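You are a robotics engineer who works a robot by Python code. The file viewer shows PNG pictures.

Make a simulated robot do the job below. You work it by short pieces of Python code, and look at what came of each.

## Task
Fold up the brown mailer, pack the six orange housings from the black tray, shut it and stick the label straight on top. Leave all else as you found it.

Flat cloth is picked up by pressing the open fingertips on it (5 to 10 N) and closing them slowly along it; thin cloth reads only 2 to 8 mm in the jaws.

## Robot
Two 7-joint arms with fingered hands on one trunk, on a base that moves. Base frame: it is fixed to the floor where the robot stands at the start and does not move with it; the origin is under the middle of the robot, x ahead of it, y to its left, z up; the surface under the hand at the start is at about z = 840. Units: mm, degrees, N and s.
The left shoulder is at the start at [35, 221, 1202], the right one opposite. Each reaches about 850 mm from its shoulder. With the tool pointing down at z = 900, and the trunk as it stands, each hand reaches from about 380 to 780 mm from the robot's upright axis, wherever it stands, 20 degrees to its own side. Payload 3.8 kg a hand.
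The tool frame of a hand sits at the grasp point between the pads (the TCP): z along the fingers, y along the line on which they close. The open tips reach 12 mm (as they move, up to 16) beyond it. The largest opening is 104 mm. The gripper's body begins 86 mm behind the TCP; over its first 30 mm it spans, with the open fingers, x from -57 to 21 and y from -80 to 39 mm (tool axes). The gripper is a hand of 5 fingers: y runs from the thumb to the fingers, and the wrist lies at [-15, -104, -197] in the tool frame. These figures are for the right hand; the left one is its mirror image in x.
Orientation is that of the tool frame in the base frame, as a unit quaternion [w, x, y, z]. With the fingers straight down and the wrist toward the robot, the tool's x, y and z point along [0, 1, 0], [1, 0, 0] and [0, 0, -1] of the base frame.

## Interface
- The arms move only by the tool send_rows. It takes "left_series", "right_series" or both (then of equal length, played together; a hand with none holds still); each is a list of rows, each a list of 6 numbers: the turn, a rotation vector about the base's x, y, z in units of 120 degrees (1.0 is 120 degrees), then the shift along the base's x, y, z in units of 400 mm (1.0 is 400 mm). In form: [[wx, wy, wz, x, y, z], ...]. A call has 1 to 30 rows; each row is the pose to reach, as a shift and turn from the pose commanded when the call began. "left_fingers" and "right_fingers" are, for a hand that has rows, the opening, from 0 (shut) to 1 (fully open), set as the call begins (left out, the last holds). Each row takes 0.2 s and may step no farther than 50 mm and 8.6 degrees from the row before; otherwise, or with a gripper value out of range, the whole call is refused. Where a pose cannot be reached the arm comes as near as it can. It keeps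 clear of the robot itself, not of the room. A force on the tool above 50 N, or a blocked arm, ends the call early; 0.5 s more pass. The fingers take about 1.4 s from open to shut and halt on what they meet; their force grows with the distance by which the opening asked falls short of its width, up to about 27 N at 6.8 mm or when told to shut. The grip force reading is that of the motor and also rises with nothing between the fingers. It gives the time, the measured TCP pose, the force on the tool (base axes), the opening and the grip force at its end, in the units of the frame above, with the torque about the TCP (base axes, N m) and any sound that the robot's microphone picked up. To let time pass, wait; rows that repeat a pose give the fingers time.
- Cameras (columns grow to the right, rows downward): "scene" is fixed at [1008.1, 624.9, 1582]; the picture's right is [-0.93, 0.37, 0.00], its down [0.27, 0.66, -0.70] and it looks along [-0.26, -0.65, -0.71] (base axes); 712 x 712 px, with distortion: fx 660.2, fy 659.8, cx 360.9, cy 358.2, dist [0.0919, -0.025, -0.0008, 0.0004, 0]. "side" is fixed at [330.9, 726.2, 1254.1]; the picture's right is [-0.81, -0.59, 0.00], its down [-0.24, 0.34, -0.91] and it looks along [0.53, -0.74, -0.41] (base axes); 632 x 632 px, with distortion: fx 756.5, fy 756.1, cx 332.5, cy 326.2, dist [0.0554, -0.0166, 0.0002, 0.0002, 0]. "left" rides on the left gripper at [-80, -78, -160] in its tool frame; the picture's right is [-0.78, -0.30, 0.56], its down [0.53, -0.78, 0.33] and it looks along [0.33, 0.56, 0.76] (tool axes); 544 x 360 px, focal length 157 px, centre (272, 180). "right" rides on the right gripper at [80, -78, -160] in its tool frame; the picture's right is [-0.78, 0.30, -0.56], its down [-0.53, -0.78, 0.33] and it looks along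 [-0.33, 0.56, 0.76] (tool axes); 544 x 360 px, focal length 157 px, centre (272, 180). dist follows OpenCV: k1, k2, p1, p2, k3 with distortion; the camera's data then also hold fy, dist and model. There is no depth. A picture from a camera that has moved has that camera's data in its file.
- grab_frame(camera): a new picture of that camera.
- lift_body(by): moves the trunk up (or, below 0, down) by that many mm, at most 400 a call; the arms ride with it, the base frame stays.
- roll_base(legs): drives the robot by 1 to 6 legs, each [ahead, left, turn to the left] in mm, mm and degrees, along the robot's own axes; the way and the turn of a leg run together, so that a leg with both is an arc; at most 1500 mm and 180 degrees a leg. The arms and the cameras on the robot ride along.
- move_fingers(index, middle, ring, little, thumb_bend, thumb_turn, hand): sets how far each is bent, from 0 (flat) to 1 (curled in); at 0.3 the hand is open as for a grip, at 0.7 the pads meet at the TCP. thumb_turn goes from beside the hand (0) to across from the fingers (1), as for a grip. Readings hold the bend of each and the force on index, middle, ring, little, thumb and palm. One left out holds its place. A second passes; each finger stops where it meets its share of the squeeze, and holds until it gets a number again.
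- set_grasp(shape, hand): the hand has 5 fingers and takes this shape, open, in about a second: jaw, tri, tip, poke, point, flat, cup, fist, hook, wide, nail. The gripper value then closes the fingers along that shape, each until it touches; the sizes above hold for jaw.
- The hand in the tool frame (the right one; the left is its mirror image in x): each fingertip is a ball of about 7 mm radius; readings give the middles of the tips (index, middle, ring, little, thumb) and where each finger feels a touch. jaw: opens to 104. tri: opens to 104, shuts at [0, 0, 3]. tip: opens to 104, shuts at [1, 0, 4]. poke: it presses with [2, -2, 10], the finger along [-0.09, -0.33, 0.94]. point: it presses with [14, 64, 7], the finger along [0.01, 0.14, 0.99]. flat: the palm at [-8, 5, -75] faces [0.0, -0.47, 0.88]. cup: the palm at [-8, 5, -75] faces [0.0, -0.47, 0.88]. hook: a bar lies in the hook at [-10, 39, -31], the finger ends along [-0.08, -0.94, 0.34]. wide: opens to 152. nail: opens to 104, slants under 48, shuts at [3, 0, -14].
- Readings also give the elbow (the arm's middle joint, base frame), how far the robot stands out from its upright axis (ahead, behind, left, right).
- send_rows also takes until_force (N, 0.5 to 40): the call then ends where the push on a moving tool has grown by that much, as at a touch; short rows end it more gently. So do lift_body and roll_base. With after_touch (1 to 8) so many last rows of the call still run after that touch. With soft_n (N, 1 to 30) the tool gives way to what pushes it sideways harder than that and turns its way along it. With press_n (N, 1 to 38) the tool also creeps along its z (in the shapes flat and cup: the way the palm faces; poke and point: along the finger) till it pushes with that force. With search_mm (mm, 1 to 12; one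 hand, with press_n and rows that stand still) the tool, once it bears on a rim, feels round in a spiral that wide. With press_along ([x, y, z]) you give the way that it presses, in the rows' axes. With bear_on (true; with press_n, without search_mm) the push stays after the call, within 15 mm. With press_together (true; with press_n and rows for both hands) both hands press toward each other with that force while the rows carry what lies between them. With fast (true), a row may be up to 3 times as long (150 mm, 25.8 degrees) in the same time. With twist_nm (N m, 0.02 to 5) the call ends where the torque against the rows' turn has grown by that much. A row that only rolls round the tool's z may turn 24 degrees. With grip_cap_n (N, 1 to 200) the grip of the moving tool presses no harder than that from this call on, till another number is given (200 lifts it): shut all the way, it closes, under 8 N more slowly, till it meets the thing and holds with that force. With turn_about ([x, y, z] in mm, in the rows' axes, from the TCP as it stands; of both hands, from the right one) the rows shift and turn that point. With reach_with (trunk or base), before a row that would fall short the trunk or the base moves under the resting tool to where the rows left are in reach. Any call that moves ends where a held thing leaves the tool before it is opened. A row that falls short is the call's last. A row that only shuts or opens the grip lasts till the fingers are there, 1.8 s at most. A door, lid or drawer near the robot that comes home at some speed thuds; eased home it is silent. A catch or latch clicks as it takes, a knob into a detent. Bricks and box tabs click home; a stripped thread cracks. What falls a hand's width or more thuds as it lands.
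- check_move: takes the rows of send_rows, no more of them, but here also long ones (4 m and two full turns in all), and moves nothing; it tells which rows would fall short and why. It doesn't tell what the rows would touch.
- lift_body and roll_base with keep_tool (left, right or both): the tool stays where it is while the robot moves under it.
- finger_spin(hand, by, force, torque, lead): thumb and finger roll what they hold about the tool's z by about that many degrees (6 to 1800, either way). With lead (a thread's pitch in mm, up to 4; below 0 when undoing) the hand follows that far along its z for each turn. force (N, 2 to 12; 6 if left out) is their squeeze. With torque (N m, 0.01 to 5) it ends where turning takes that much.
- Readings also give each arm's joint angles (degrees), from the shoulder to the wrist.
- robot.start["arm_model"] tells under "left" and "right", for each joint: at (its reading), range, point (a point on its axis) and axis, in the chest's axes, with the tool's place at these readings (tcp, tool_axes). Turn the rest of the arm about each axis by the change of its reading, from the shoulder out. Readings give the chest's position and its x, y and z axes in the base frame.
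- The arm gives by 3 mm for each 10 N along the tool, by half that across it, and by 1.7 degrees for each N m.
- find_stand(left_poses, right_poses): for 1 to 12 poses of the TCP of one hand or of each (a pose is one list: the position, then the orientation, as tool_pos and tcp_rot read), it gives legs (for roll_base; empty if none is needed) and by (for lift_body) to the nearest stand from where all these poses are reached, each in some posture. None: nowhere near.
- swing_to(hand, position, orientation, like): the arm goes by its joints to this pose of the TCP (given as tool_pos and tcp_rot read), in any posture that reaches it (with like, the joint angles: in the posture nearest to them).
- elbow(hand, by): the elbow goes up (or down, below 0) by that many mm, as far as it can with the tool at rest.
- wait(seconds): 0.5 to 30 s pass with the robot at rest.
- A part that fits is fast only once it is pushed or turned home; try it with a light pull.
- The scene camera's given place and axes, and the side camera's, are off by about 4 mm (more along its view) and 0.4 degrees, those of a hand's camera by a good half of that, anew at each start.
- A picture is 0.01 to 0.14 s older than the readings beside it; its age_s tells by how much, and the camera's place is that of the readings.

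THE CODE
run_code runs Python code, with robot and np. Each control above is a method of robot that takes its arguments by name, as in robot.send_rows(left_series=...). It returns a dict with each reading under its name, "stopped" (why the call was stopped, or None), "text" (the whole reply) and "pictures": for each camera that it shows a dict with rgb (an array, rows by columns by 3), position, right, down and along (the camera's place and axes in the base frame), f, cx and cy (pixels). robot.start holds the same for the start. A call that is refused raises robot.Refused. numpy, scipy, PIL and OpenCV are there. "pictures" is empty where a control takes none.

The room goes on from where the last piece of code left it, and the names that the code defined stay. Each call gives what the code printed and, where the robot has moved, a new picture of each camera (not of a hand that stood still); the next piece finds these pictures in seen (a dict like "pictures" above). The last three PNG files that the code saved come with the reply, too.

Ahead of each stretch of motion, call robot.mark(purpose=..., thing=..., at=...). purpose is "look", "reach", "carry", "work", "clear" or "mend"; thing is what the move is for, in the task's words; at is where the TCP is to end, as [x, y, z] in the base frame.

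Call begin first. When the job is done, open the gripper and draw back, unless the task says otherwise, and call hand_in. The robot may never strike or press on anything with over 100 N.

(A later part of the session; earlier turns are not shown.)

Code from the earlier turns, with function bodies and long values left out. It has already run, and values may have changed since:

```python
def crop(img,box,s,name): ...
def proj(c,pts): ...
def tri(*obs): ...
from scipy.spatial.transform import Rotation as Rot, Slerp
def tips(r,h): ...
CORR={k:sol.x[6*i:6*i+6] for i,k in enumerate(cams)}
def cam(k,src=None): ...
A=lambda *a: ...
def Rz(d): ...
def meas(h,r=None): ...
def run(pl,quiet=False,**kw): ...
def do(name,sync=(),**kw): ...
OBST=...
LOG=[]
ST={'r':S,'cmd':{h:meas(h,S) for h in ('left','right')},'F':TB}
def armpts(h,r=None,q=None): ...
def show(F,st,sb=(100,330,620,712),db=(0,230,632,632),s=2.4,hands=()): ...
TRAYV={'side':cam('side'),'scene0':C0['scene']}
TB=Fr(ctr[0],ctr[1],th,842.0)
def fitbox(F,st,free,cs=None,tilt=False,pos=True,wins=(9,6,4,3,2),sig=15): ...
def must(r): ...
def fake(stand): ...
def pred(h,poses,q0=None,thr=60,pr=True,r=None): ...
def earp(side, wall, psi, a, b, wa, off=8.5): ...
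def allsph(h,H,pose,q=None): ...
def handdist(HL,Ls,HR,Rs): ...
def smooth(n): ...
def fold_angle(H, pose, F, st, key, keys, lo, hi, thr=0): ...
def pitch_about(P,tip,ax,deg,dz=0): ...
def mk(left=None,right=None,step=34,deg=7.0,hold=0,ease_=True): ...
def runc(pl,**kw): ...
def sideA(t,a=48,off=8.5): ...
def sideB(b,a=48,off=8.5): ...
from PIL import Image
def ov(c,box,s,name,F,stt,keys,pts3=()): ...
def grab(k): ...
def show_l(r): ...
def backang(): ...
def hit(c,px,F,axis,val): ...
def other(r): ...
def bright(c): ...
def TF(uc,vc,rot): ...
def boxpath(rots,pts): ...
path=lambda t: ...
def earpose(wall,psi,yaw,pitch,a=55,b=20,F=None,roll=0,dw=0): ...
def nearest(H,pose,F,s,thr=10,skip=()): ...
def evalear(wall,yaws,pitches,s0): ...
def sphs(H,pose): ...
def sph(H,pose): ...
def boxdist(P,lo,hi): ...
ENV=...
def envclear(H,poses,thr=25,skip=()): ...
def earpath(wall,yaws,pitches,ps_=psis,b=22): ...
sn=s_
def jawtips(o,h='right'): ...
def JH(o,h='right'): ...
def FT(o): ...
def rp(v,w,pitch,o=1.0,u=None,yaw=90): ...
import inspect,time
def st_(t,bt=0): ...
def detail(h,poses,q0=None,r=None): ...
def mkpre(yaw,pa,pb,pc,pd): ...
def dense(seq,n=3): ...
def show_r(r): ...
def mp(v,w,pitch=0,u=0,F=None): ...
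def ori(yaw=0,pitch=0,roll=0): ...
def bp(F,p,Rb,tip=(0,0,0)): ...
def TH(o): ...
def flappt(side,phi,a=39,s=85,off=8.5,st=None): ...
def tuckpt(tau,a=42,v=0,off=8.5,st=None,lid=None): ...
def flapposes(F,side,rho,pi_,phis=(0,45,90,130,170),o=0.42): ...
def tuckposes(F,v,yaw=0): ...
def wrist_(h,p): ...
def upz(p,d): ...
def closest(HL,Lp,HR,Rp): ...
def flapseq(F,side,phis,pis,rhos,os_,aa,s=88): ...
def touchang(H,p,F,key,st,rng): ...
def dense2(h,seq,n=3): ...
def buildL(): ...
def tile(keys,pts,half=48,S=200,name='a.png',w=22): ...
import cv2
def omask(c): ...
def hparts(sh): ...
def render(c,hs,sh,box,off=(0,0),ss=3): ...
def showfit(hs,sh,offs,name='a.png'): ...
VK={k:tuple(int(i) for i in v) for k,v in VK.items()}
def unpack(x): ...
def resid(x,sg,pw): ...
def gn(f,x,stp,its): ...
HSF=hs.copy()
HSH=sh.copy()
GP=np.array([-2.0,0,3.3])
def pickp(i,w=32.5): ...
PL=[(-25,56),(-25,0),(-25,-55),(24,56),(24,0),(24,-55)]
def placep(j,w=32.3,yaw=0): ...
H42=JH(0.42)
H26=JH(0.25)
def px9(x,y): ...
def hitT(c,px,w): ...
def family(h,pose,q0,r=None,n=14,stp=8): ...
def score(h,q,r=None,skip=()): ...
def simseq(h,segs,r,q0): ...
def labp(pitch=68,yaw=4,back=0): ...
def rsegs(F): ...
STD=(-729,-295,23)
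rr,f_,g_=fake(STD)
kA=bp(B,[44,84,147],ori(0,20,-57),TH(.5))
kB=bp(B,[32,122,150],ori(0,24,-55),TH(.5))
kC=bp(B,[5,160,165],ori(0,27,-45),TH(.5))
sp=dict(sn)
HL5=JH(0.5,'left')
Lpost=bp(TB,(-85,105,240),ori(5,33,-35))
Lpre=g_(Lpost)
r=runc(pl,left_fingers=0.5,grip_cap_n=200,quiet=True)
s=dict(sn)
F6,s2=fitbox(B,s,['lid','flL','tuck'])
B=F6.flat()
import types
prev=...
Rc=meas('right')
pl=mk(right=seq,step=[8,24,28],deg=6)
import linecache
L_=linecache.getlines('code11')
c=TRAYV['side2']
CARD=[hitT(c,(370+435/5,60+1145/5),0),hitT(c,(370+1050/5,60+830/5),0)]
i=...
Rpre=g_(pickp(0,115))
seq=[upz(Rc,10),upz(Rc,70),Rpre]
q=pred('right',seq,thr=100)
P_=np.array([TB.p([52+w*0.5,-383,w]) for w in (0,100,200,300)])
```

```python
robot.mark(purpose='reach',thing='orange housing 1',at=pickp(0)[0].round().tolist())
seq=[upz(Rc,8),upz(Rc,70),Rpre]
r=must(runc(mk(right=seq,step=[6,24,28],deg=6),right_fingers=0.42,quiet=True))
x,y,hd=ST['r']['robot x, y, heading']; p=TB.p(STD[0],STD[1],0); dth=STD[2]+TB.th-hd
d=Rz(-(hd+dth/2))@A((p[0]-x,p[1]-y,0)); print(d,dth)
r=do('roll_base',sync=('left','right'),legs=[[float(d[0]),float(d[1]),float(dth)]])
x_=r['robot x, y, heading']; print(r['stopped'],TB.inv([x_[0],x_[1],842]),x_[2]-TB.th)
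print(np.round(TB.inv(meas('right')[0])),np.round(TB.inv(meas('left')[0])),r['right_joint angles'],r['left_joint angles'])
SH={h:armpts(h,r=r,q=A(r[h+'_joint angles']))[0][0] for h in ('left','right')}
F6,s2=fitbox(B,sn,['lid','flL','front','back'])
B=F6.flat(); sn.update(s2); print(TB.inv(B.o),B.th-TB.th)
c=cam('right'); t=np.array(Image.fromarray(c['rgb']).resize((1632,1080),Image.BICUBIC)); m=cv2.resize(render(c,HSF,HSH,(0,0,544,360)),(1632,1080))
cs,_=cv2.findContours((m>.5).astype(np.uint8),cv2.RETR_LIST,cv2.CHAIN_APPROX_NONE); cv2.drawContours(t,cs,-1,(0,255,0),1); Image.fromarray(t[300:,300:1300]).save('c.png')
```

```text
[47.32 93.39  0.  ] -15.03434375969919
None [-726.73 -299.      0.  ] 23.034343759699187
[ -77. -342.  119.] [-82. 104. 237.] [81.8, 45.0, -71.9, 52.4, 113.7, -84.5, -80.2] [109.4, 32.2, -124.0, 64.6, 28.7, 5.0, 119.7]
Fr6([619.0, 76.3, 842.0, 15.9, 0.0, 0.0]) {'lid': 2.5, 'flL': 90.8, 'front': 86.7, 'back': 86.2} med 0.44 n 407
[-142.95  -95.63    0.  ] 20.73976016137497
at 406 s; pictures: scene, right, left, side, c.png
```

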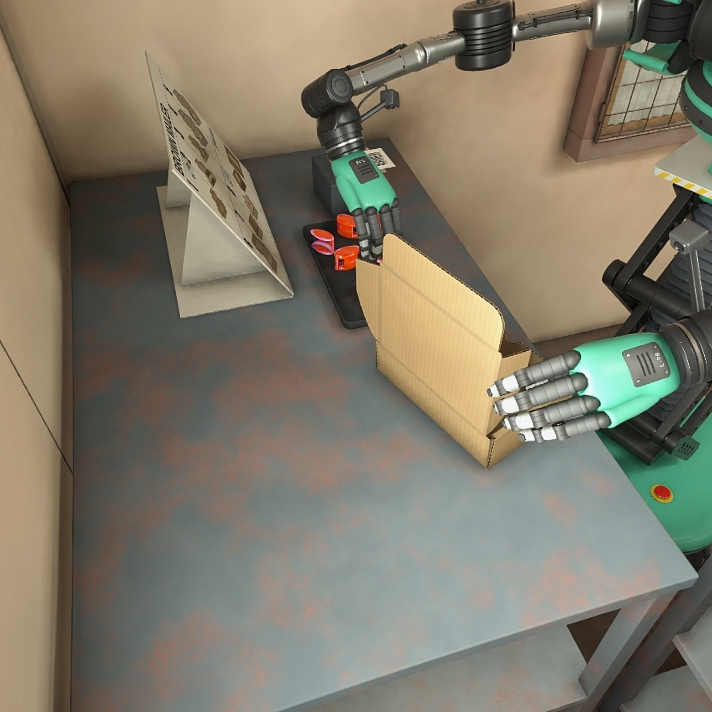

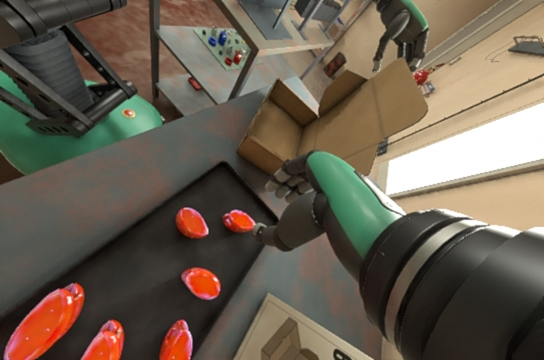

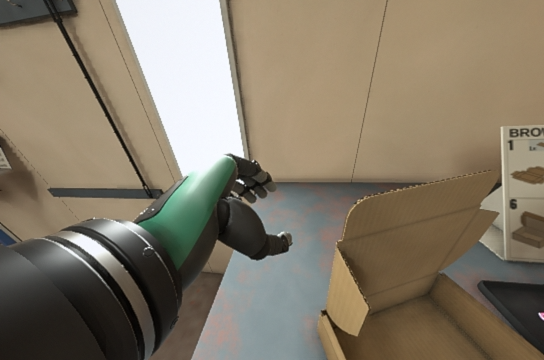

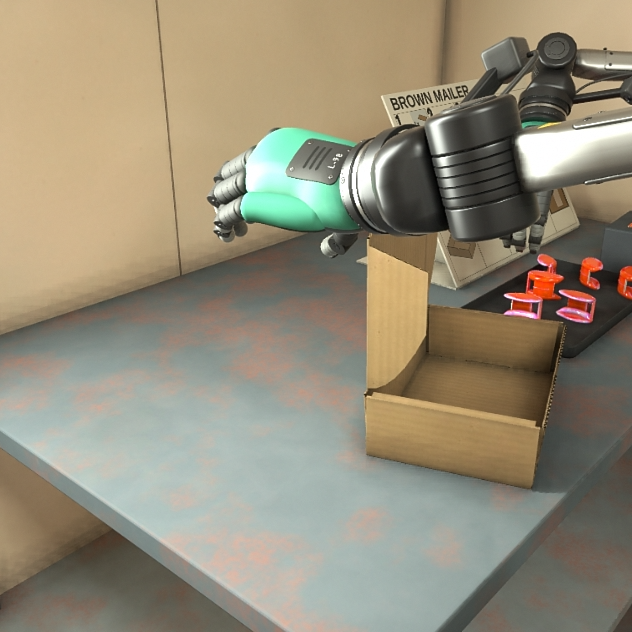

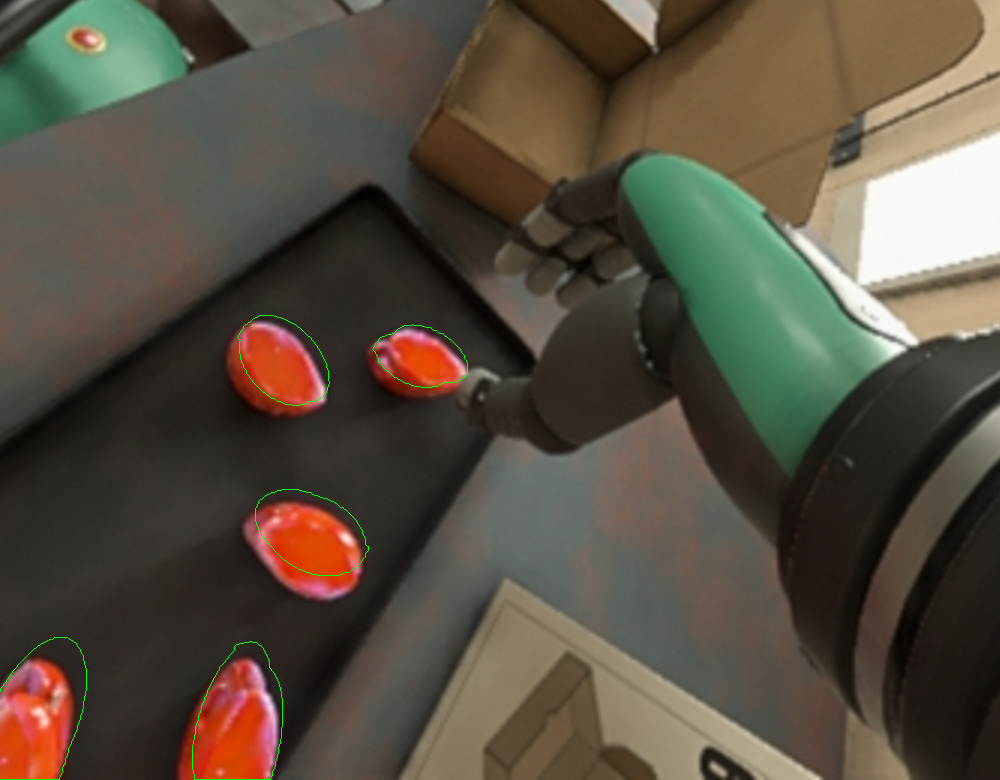

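```python
def src(name):
    out=None
    for nm in sorted([k for k in linecache.cache if str(k).startswith('code')],key=lambda s:int(s[4:]) if s[4:].isdigit() else 0):
        L_=linecache.getlines(nm)
        for i,l in enumerate(L_):
            if l.startswith('def %s('%name):
                j=i+1
                while j<len(L_) and L_[j].startswith(' '): j+=1
                out=nm+'\n'+''.join(L_[i:j])
    return out
print(src('cam')); print(src('grab')); print(src('proj'))
c=cam('right'); TRAYV['r3']=c; TRAYV['side6']=cam('side')
tp=tips(ST['r'],'right'); uv=np.array(proj(c,tp)); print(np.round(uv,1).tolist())
bx=(240,140,330,260); s_=9
t=np.array(Image.fromarray(bright(c)).crop(bx).resize(((bx[2]-bx[0])*s_,(bx[3]-bx[1])*s_),Image.BICUBIC))
for p,q_ in zip(tp,uv):
    d_=np.linalg.norm(p-A(c['position'])); cv2.circle(t,tuple(((q_+.5-bx[:2])*s_).round().astype(int).tolist()),int(7*157/d_*s_),(0,255,0),1)
Image.fromarray(t).save('c.png')
t=np.array(Image.fromarray(c['rgb']).resize((1632,1080),Image.BICUBIC)); m=cv2.resize(render(c,HSF,HSH,(0,0,544,360)),(1632,1080))
cs,_=cv2.findContours((m>.5).astype(np.uint8),cv2.RETR_LIST,cv2.CHAIN_APPROX_NONE); cv2.drawContours(t,cs,-1,(0,255,0),1); Image.fromarray(t[500:,0:900]).save('d.png')
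ov(c,(220,40,440,200),5,'e.png',B,sn,['brR','outR','front','lid','flL','brL'])
```

```text
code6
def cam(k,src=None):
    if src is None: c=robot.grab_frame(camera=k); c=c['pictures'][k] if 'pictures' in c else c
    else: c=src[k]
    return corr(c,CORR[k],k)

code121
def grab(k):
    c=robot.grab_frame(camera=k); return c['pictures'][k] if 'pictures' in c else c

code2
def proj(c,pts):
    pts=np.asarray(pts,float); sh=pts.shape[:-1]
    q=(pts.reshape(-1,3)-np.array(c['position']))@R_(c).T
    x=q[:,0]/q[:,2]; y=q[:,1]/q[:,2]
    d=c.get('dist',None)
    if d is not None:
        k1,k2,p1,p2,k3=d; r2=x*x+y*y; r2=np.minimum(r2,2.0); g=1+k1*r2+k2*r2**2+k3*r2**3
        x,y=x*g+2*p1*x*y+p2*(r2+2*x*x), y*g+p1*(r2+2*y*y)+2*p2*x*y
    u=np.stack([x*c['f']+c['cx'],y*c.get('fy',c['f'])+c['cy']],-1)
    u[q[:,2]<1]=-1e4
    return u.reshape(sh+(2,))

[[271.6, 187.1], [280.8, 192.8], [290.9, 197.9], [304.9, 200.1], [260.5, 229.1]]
at 406 s; pictures: c.png, d.png, e.png
```

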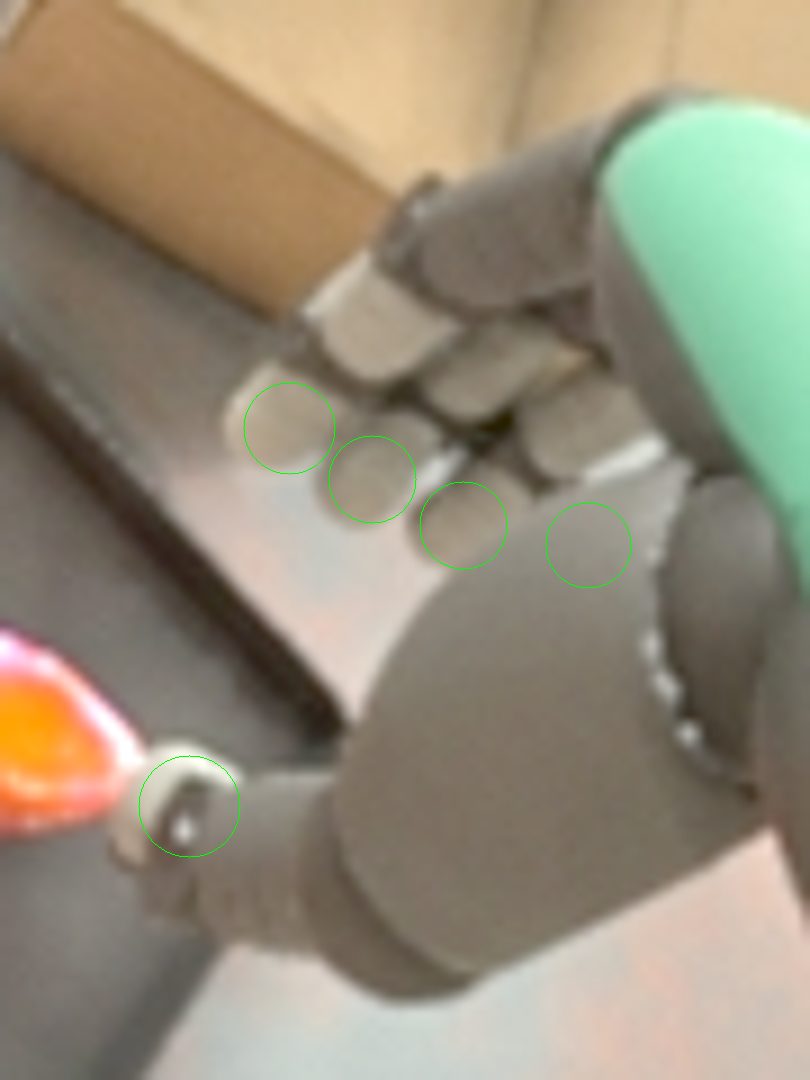

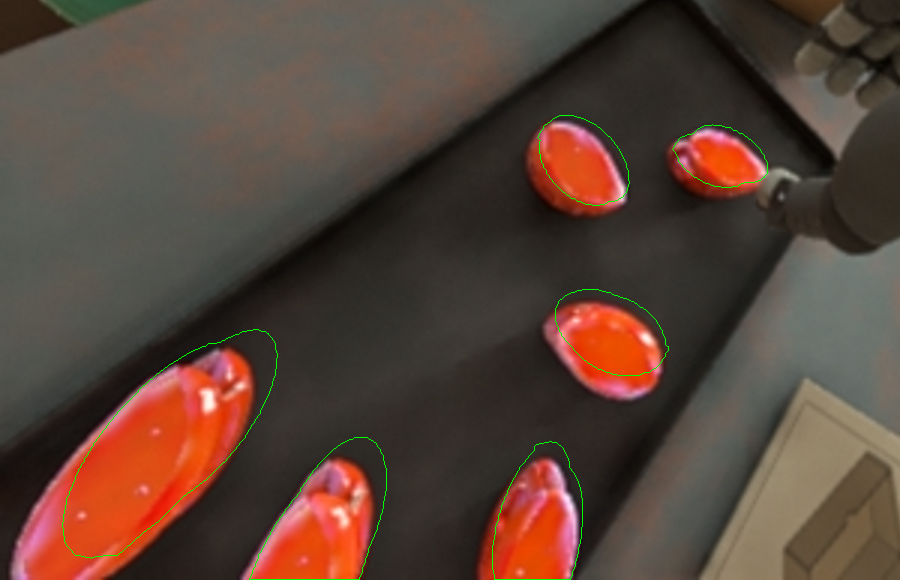

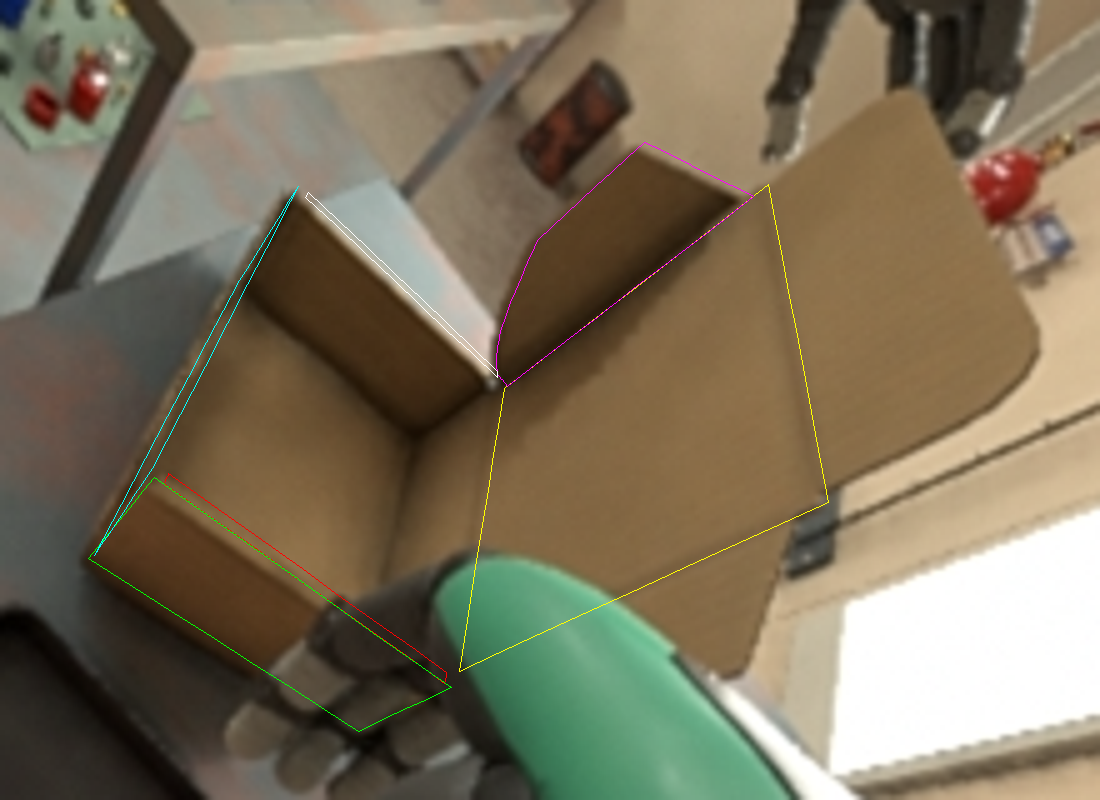

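```python
def fitoff(c,hs,which,free=(0,1),pad=14,prior=0.02):
    uv=np.array(proj(c,np.array([TB.p([hs[i][0]+a_,hs[i][1]+b_,w]) for i in which for w in (0,38) for a_ in (-26,26) for b_ in (-26,26)])))
    lo=np.clip(uv.min(0)-4,0,[544,360]).astype(int); hi=np.clip(uv.max(0)+4,0,[544,360]).astype(int); bx=(int(lo[0]),int(lo[1]),int(hi[0]),int(hi[1]))
    M=np.nan_to_num(omask(c))[bx[1]:bx[3],bx[0]:bx[2]].astype(np.float32)
    def f(x,sg):
        d=np.zeros(3); d[list(free)]=x; cc=dict(c); cc['position']=(A(c['position'])-TB.R@d).tolist()
        return np.r_[cv2.GaussianBlur(render(cc,hs,HSH,bx)-M,(0,0),sg).ravel(),x*prior]
    x=np.zeros(len(free))
    for sg in (3,1.5,.8): x,e=gn(lambda y:f(y,sg),x,np.full(len(free),.6),3)
    return np.round(x,1),round(e,1)
import warnings; warnings.filterwarnings('ignore')
HSH[4]=max(HSH[4],0.05)
c=TRAYV['r3']
for wh in ([0],[1],[2],[0,1,2],[3],[4],[5]): print(wh,fitoff(c,HSF,wh))
print('3d',fitoff(c,HSF,range(6),free=(0,1,2)))
b=TRAYV['side6']; a=cam('scene')
def tipov(c,h,bx,s_,name):
    tp=tips(ST['r'],h); uv=np.array(proj(c,tp)); t=np.array(Image.fromarray(c['rgb']).crop(bx).resize(((bx[2]-bx[0])*s_,(bx[3]-bx[1])*s_),Image.BICUBIC))
    for p,q_ in zip(tp,uv):
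        d_=np.linalg.norm(p-A(c['position'])); cv2.circle(t,tuple(((q_+.5-bx[:2])*s_).round().astype(int).tolist()),int(7*c['f']/d_*s_),(0,255,0),1)
    Image.fromarray(t).save(name)
tipov(b,'right',(480,200,570,270),10,'a.png'); tipov(a,'left',(470,360,570,450),9,'b.png'); tipov(b,'left',(200,170,360,270),6,'c.png')
```

```text
[0] (array([ 1.2, -3.6]), 10.2)
[1] (array([ 0.8, -4.6]), 12.2)
[2] (array([ 3.3, -5.4]), 21.0)
[0, 1, 2] (array([ 1.7, -5. ]), 71.0)
[3] (array([ 2.9, -6.1]), 14.9)
[4] (array([ 2.3, -6.8]), 57.7)
[5] (array([ 1.9, -7.7]), 156.1)
3d (array([ 1.8, -5.6,  5.7]), 155.2)
at 406 s; pictures: a.png, b.png, c.png
```

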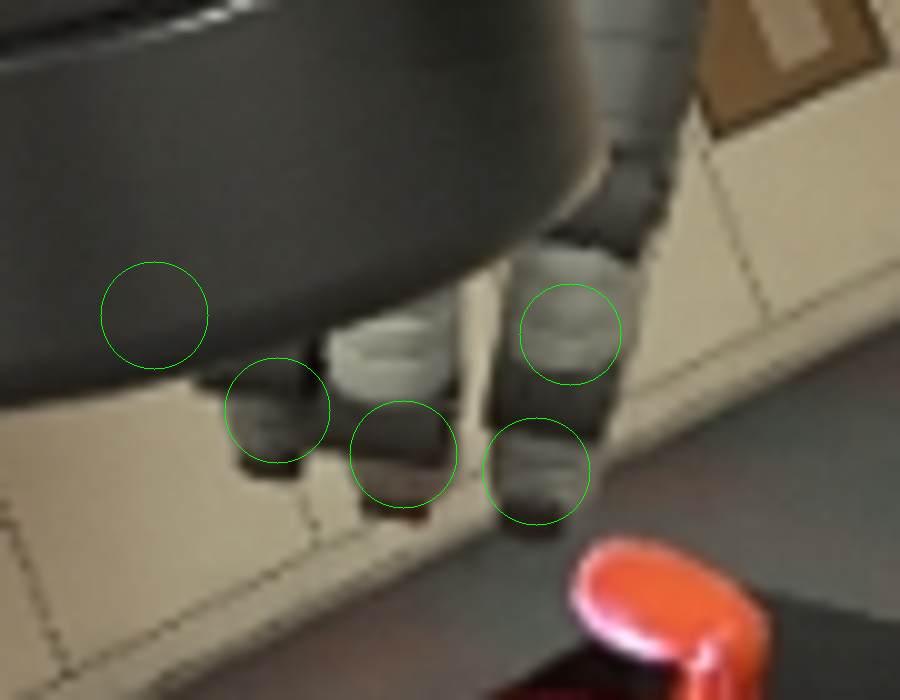

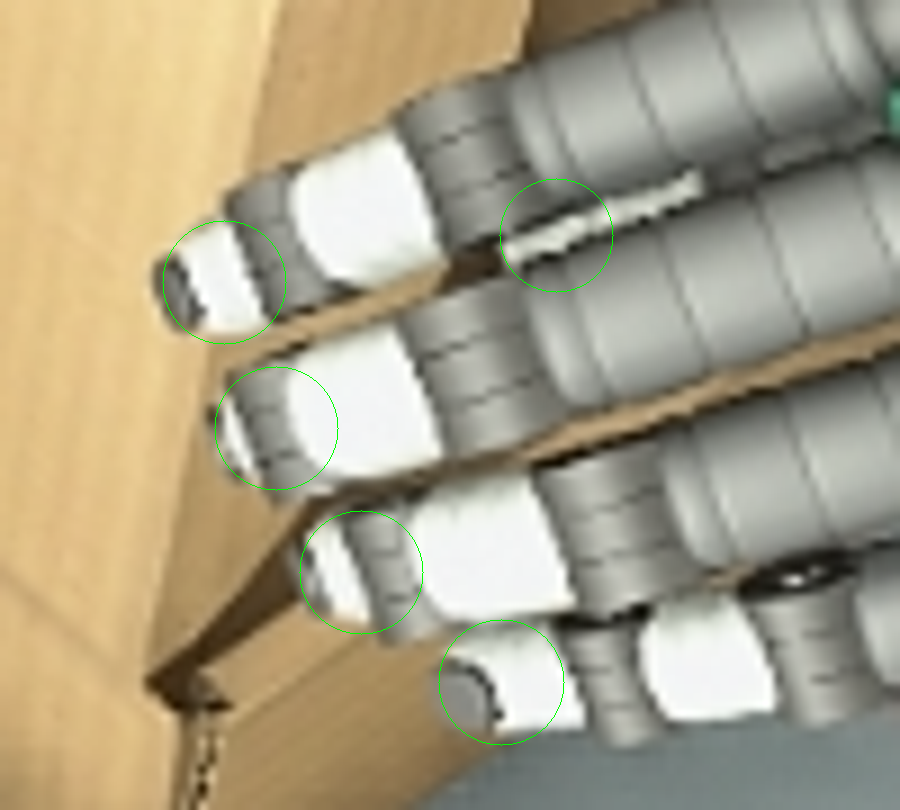

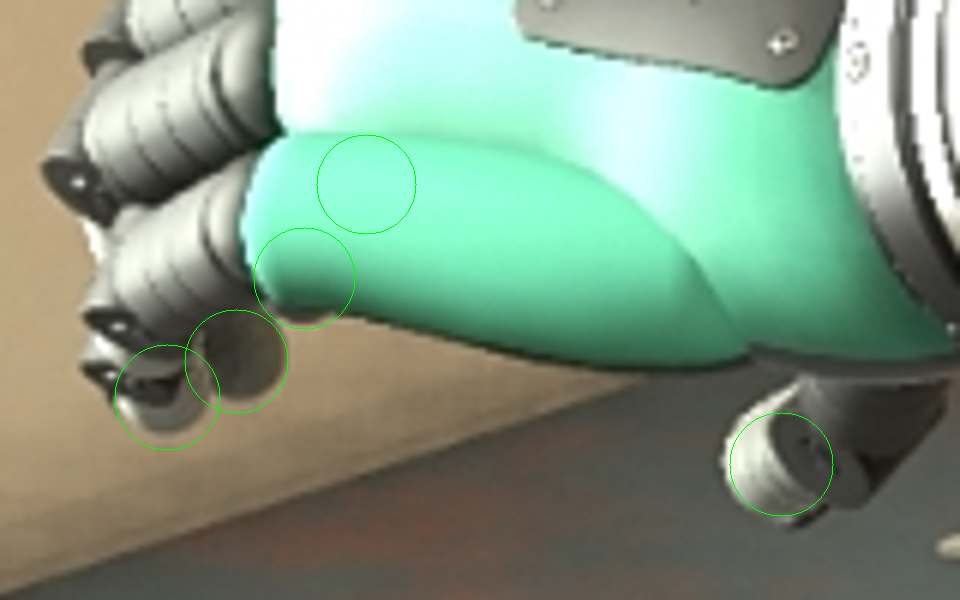

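```python
print(src('corr')); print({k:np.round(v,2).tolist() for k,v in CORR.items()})
VK['r3']=(0,200,260,360); VK['side6']=(490,252,632,335)
MK={k:np.nan_to_num(omask(TRAYV[k]))[v[1]:v[3],v[0]:v[2]].astype(np.float32) for k,v in VK.items()}
keys=['scene4','side','l1','l2','r1','r2','r3']
def adj(c,m):
    cc=dict(c); Rc=np.array([c['right'],c['down'],c['along']],float); cc['position']=(A(c['position'])+m[:3]@Rc).tolist()
    Rn=Rot.from_rotvec(np.radians(m[3:])).as_matrix().T@Rc; cc['right'],cc['down'],cc['along']=Rn.tolist(); return cc
def unpack2(x): return x[:18].reshape(6,3),np.r_[x[18:22],0.07],x[22],{'scene4':x[23:25],'side':x[25:27]},x[27:33],x[33:39]
def views(x):
    hs,sh,dz,offs,mr,ml=unpack2(x); V={}
    for k in keys:
        c=TRAYV[k] if k[0]=='s' else adj(TRAYV[k],mr if k[0]=='r' else ml)
        c=dict(c); c['position']=(A(c['position'])-A([0,0,dz])).tolist(); V[k]=c
    return V
def resid2(x,sg):
    hs,sh,dz,offs,mr,ml=unpack2(x); V=views(x); out=[]
    for k in keys:
        d=render(V[k],hs[2:] if k=='r1' else hs,sh,VK[k],offs.get(k,(0,0)),ss=2 if k[0]!='s' else 3)-MK[k]
        out.append(cv2.GaussianBlur(d,(0,0),sg)[::2,::2].ravel()*(1.0 if k[0]=='s' else 0.5))
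    pw=1.2; out+= [x[23:27]/1.0*pw,mr/[2.3,2.3,2.3,.23,.23,.23]*pw,ml/[2.3,2.3,2.3,.23,.23,.23]*pw]
    return np.concatenate(out)
x=np.r_[HSF.ravel(),HSH[:4],0,np.zeros(16)]
stp=np.r_[np.tile([.6,.6,2],6),[.5,.4,.5,.7],.6,np.full(4,.4),[.6,.6,.6,.12,.12,.12]*2]
t0=time.time()
for sg,its in ((2.5,4),(1.2,4),(0.8,3)):
    x,e=gn(lambda y:resid2(y,sg),x,stp,its); print(sg,round(e,1),round(time.time()-t0))
hs,sh,dz,offs,mr,ml=unpack2(x); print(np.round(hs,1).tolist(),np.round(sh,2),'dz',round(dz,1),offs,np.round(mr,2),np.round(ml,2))
V=views(x); im=Image.new('RGB',(1500,1000))
for i,k in enumerate(['scene4','side','l1','r1','r2','r3']):
    bx=VK[k]; c=V[k]; s=min(500/(bx[2]-bx[0]),500/(bx[3]-bx[1])); t=np.array(Image.fromarray(c['rgb']).crop(bx).resize((int((bx[2]-bx[0])*s),int((bx[3]-bx[1])*s)),Image.BICUBIC))
    m=cv2.resize(render(c,hs,sh,bx,offs.get(k,(0,0))),t.shape[1::-1]); cs,_=cv2.findContours((m>.5).astype(np.uint8),cv2.RETR_LIST,cv2.CHAIN_APPROX_NONE); cv2.drawContours(t,cs,-1,(0,255,0),1); im.paste(Image.fromarray(t),((i%3)*500,(i//3)*500))
im.save('a.png')
```

```text
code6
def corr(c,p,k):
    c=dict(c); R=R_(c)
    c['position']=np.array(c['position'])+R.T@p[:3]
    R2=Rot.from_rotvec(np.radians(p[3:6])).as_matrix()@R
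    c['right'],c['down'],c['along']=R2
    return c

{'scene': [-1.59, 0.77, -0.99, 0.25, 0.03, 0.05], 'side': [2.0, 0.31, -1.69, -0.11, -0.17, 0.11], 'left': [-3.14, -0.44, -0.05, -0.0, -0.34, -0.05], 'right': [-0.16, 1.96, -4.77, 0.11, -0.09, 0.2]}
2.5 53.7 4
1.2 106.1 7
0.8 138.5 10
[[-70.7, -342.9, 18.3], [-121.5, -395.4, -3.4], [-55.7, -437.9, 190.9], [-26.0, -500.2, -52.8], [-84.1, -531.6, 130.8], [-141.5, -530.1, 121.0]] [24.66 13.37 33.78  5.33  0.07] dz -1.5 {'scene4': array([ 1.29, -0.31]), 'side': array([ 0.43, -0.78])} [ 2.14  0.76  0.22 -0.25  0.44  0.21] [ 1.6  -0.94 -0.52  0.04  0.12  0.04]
at 406 s; pictures: a.png
```

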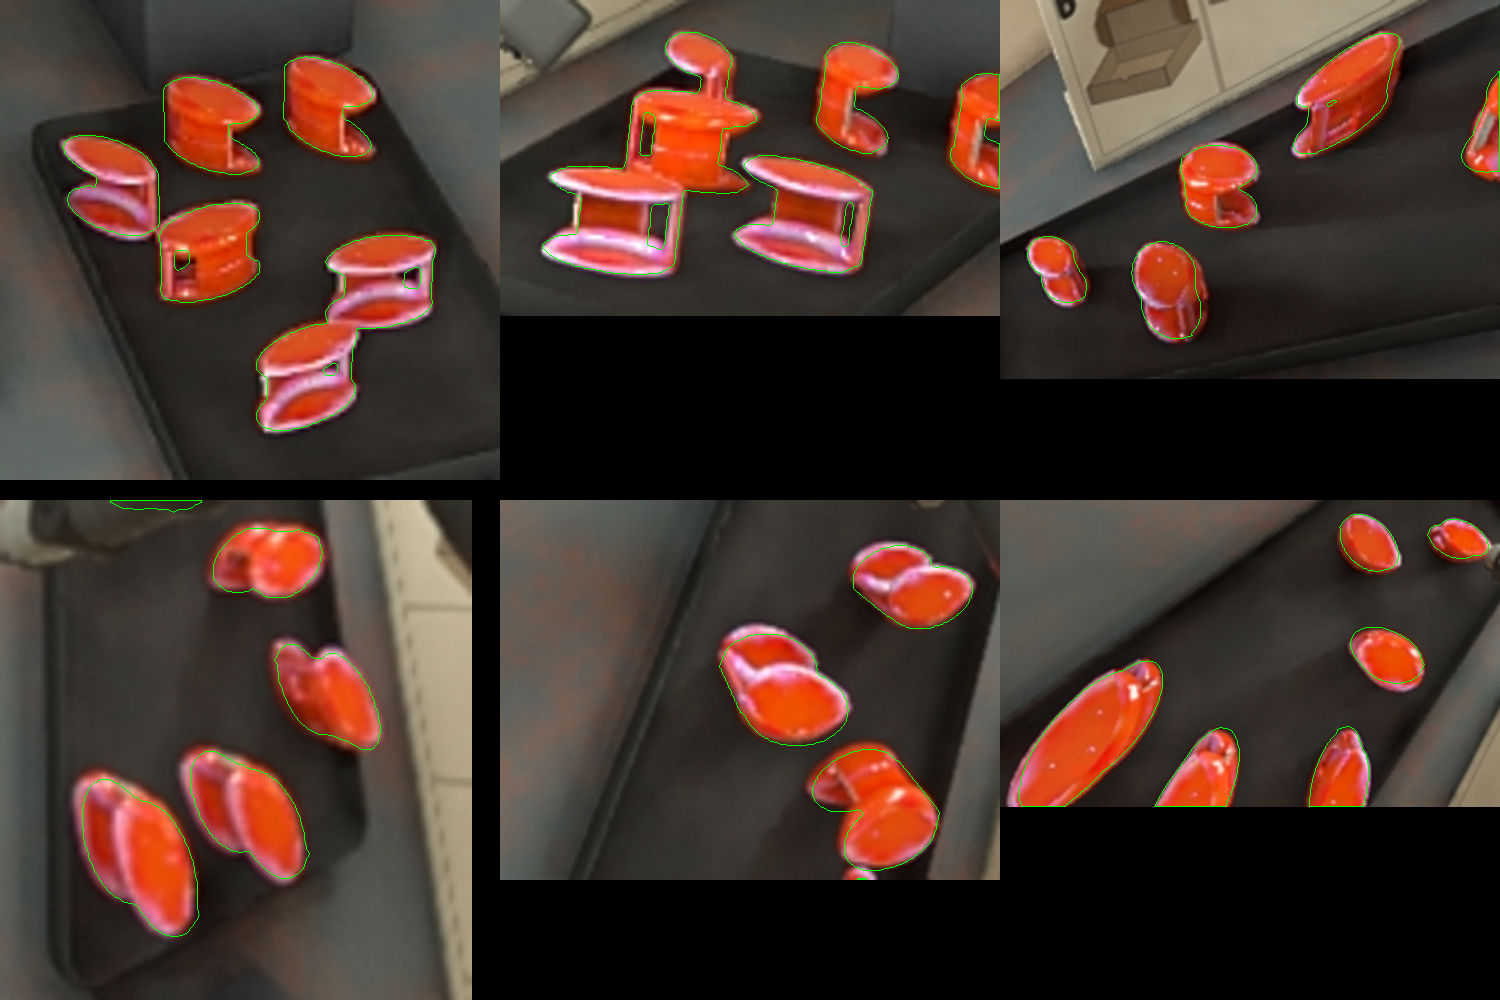

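```python
HSF=hs.copy(); HSF[:,0]-=1.5; HSF[:,1]-=0.7; HSH=sh.copy(); gy=[(h[2]+90)%180 for h in HSF]
WG=31.5
def pickp(i,w=WG): return bp(TB,[HSF[i][0],HSF[i][1],w],ori(gy[i]),GP)
def grip(i):
    robot.mark(purpose='reach',thing='orange housing %d'%(i+1),at=pickp(i)[0].round().tolist())
    r=run({'right':[ST['cmd']['right']]},right_fingers=0.0,grip_cap_n=10,quiet=True)
    print('grip',r['stopped'],'gap',r['right_finger_gap'],'ff',r['right_finger forces'],'F',r['right_force'],r['right_touch']); 
    p,R=meas('right'); print(np.round((tips(r,'right')-p)@R,1).tolist()); return r
r=must(runc(mk(right=[pickp(0,60),pickp(0)],step=[22,12],deg=5),quiet=True)); print(r['right_force'],r['right_finger forces'],np.round(TB.inv(meas('right')[0]+meas('right')[1]@GP),1))
c0_=cam('right'); crop(bright(c0_),(215,150,335,260),7,'a.png')
r=grip(0)
c=cam('right'); crop(bright(c),(215,150,335,260),7,'c.png'); crop(cam('side')['rgb'],(480,250,580,335),9,'b.png')
```

```text
[0.3, -0.5, 0.3] [0.0, 0.0, 0.1, 0.0, 0.1, 0.0] [ -73.  -344.3   32.8]
grip None gap 19.6 ff [3.2, 2.6, 0.1, 0.0, 6.0, 0.0] F [-0.4, -0.3, 0.1] [[5.4, 13.4, 3.2], [-10.6, 11.7, 3.0], None, None, [0.3, -11.9, 1.9]]
[[6.2, 17.9, 3.1], [-11.0, 15.9, 3.0], [-28.0, 12.0, 0.6], [-43.1, 14.5, -12.5], [1.1, -17.9, 3.3]]
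at 409 s; pictures: scene, right, side, a.png, c.png, b.png
```

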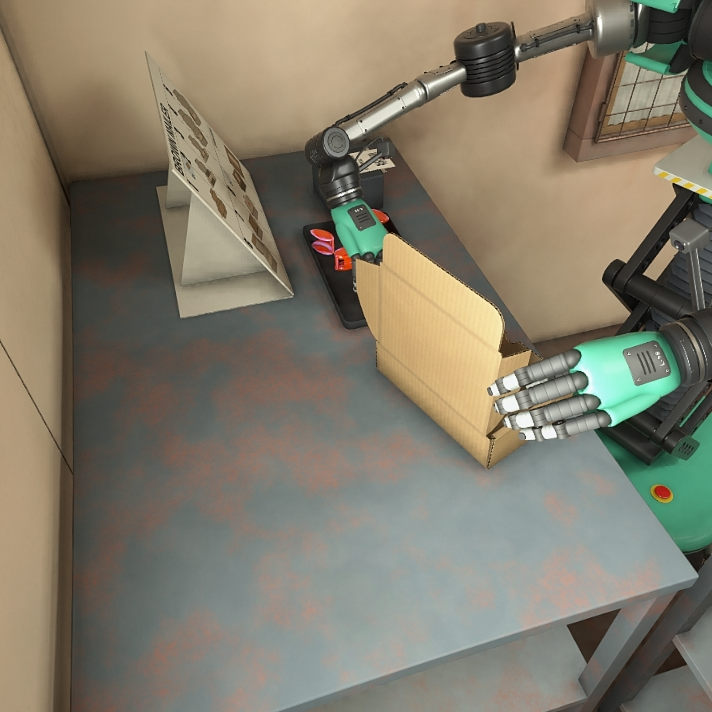

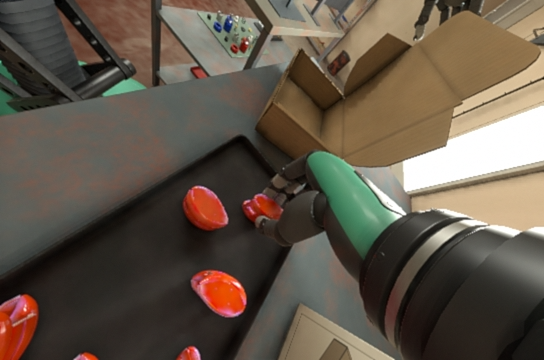

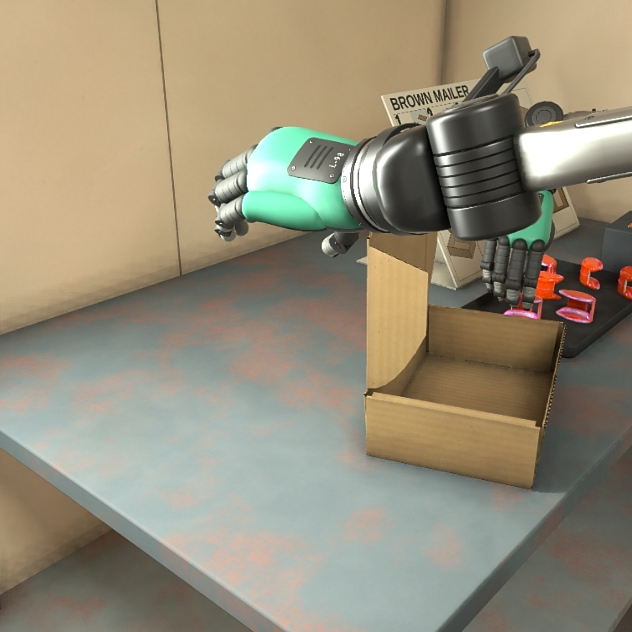

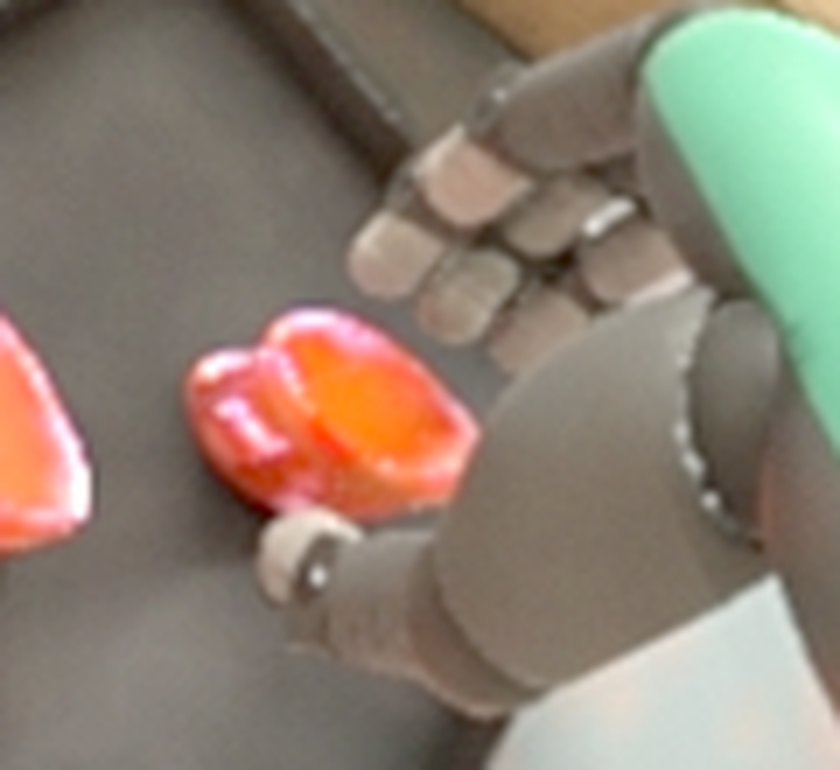

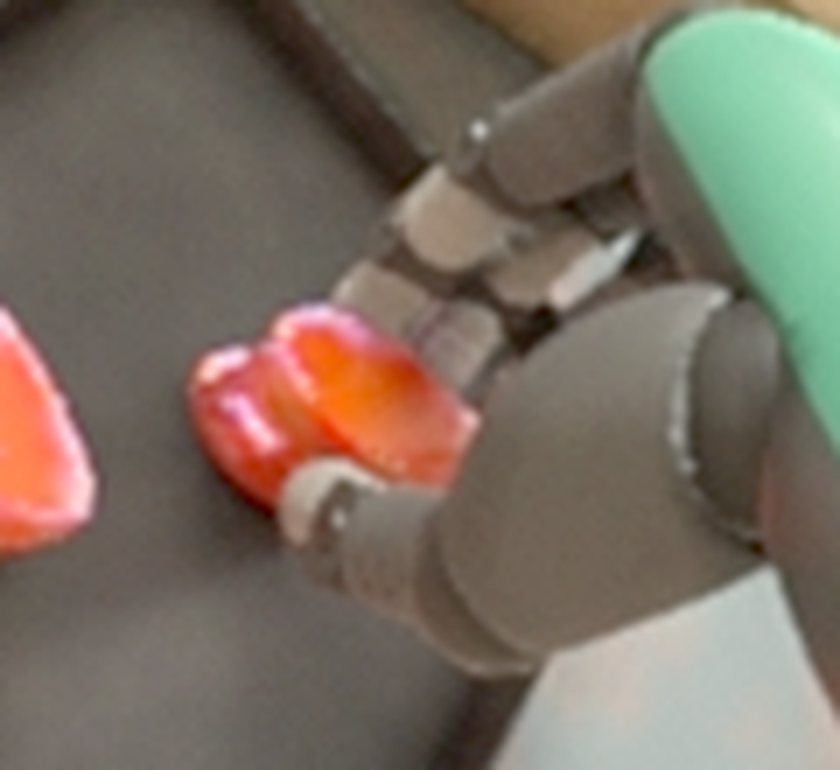

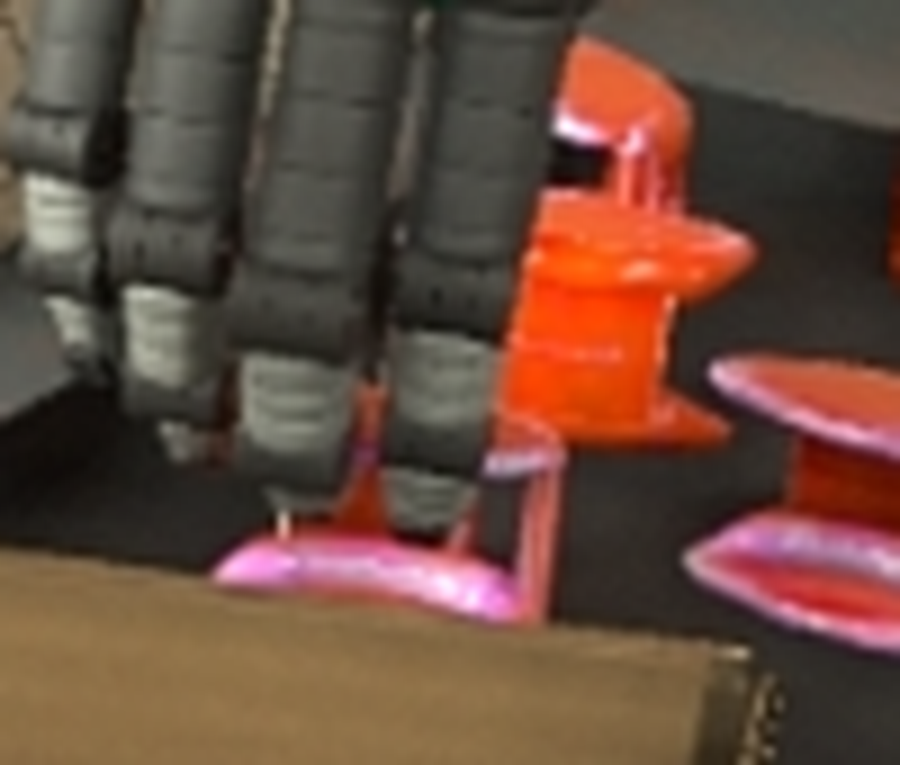

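```python
def byaw(p): y_=B.R.T@p[1][:,1]; return np.degrees(np.arctan2(y_[1],y_[0]))
def pp(u,v,w,yaw=0): return bp(B,[u,v,w],ori(yaw),GP)
def carrypath(i,j,wp=31.4):
    p=pickp(i); s0=B.inv(p[0]+p[1]@GP); y0=byaw(p); u,v=PL[j]
    far=abs(s0[1])>330
    seq=[pickp(i,WG+24),pp(s0[0]*0.8-6,s0[1]+(70 if far else 25),100,y0*0.85),pp(-32,-150,114,y0*0.45)]
    if v>-40: seq+=[pp(-30 if u<0 else -12,min(-70,v-55),113,y0*0.15)]
    else: seq+=[pp(-30 if u<0 else -12,-80,111,y0*0.12)]
    seq+=[pp(u if u<0 else u-4,v-4,82),pp(u,v,52),pp(u,v,wp)]
    return seq
PARTS=lambda: None
def partclear(poses,placed=()):
    # clearance of the carried housing to the box walls and to housings already placed
    pts=np.vstack(hparts(HSH))[::3]-[0,0,3]; loc=np.c_[pts[:,0],pts[:,1],WG+1.3-2.5-pts[:,2]]+GP; m=999;mp_=999
    for p in poses:
        Q=B.inv(p[0]+loc@p[1].T)
        for lo,hi in (((-78,-120,0),(78,-110,66)),((-81,-120,0),(-75,120,65)),((76,-162,0),(82,162,270)),((-78,110,0),(78,120,66)),((22,106,65),(80,109,208))): m=min(m,boxdist(Q,lo,hi).min())
        for k in placed: mp_=min(mp_,boxdist(Q,(PL[k][0]-13,PL[k][1]-24,0),(PL[k][0]+13,PL[k][1]+24,36)).min())
    return round(m),round(mp_)
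def mincl(H,poses,thr=25):
    best=('',thr)
    for p in poses:
        for k,v in nearest(H,p,B,sn,thr=thr).items():
            if v<best[1] and not k.endswith(('table','base')): best=(k,v)
    return best
def place(i,j,placed,go=True):
    seq=carrypath(i,j); pl=mk(right=seq,step=[16,34,40,40,32,22,12],deg=7.8)
    print(len(pl['right']),'hand',mincl(H26,pl['right']),'part',partclear(pl['right'],placed),envclear(H26,pl['right'],thr=15,skip=('hous','tray','table')))
    q=pred('right',seq,thr=70); Lm_=meas('left'); print('  hands',min(handdist(HL5,[Lm_]*3,H26,seq[-4:-1])))
    if not go: return
    robot.mark(purpose='carry',thing='orange housing %d'%(i+1),at=seq[-1][0].round().tolist())
    r=run(pl,quiet=True); print('placed',r['stopped'],'F',r['right_force'],'gap',r['right_finger_gap'],r['right_finger forces'],np.round(B.inv(meas('right')[0]+meas('right')[1]@GP),1),r['right_joint angles']); other(r)
    return r
place(0,0,(),go=False)
for i in range(1,6):
    seq=carrypath(i,i); sv=ST['cmd']['right']; ST['cmd']['right']=pickp(i); pl=mk(right=seq,step=[16,34,40,40,32,22,12],deg=7.8); ST['cmd']['right']=sv
    print(i,len(pl['right']),mincl(H26,pl['right']),partclear(pl['right'],range(i)),envclear(H26,pl['right'],thr=15,skip=('hous','tray','table')))
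```

```text
20 hand ('thumbD-parts', -8.2) part (17, 999) {}
  right q_end [78, 15, -88, 77, 40, -70, 73] margin [87, 38, 59, 44, 52, 33, 85] {}
  hands 90
1 16 ('thumbD-parts', -8.2) (17, 7) {}
2 18 ('thumbD-parts', -8.2) (14, 6) {}
3 20 ('thumbD-parts', -8.2) (17, 21) {}
4 19 ('thumbD-parts', -8.2) (17, 7) {}
5 18 ('thumbD-parts', -8.2) (15, 6) {}
at 409 s; pictures: none, as the robot has not moved
```

```python
def mincl(H,poses,thr=25,st=None):
    best=('',thr)
    for p in poses:
        for k,v in nearest(H,p,B,st or sn,thr=thr).items():
            if v<best[1] and not k.endswith(('table','base','parts','tray','card')): best=(k,v)
    return best
for i in range(0,6):
    seq=carrypath(i,i); sv=ST['cmd']['right']; ST['cmd']['right']=pickp(i); pl=mk(right=seq,step=[16,34,40,40,32,22,12],deg=7.8); ST['cmd']['right']=sv
    print(i,mincl(H26,pl['right']))
r=place(0,0,())
c=cam('right'); crop(bright(c),(150,80,400,300),4,'c.png'); crop(cam('side')['rgb'],(360,280,600,500),4,'b.png')
```

```text
0 ('thumbM-front', 11.8)
1 ('thumbM-front', 11.8)
2 ('littleM-brR', 6.9)
3 ('ringP-lid', 9.1)
4 ('ringP-lid', 9.1)
5 ('littleM-brR', 6.9)
20 hand ('thumbM-front', 11.8) part (17, 999) {}
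  right q_end [78, 15, -88, 77, 40, -70, 73] margin [87, 38, 59, 44, 52, 33, 85] {}
  hands 90
placed None F [0.8, 0.6, -0.5] gap 15.4 [4.7, 0.9, 1.9, 0.1, 7.0, 0.1] [-26.9  56.7  29.9] [79.0, 15.9, -89.8, 77.6, 40.4, -69.2, 73.4]
['clock: 413.1']
at 413 s; pictures: scene, right, side, c.png, b.png
```

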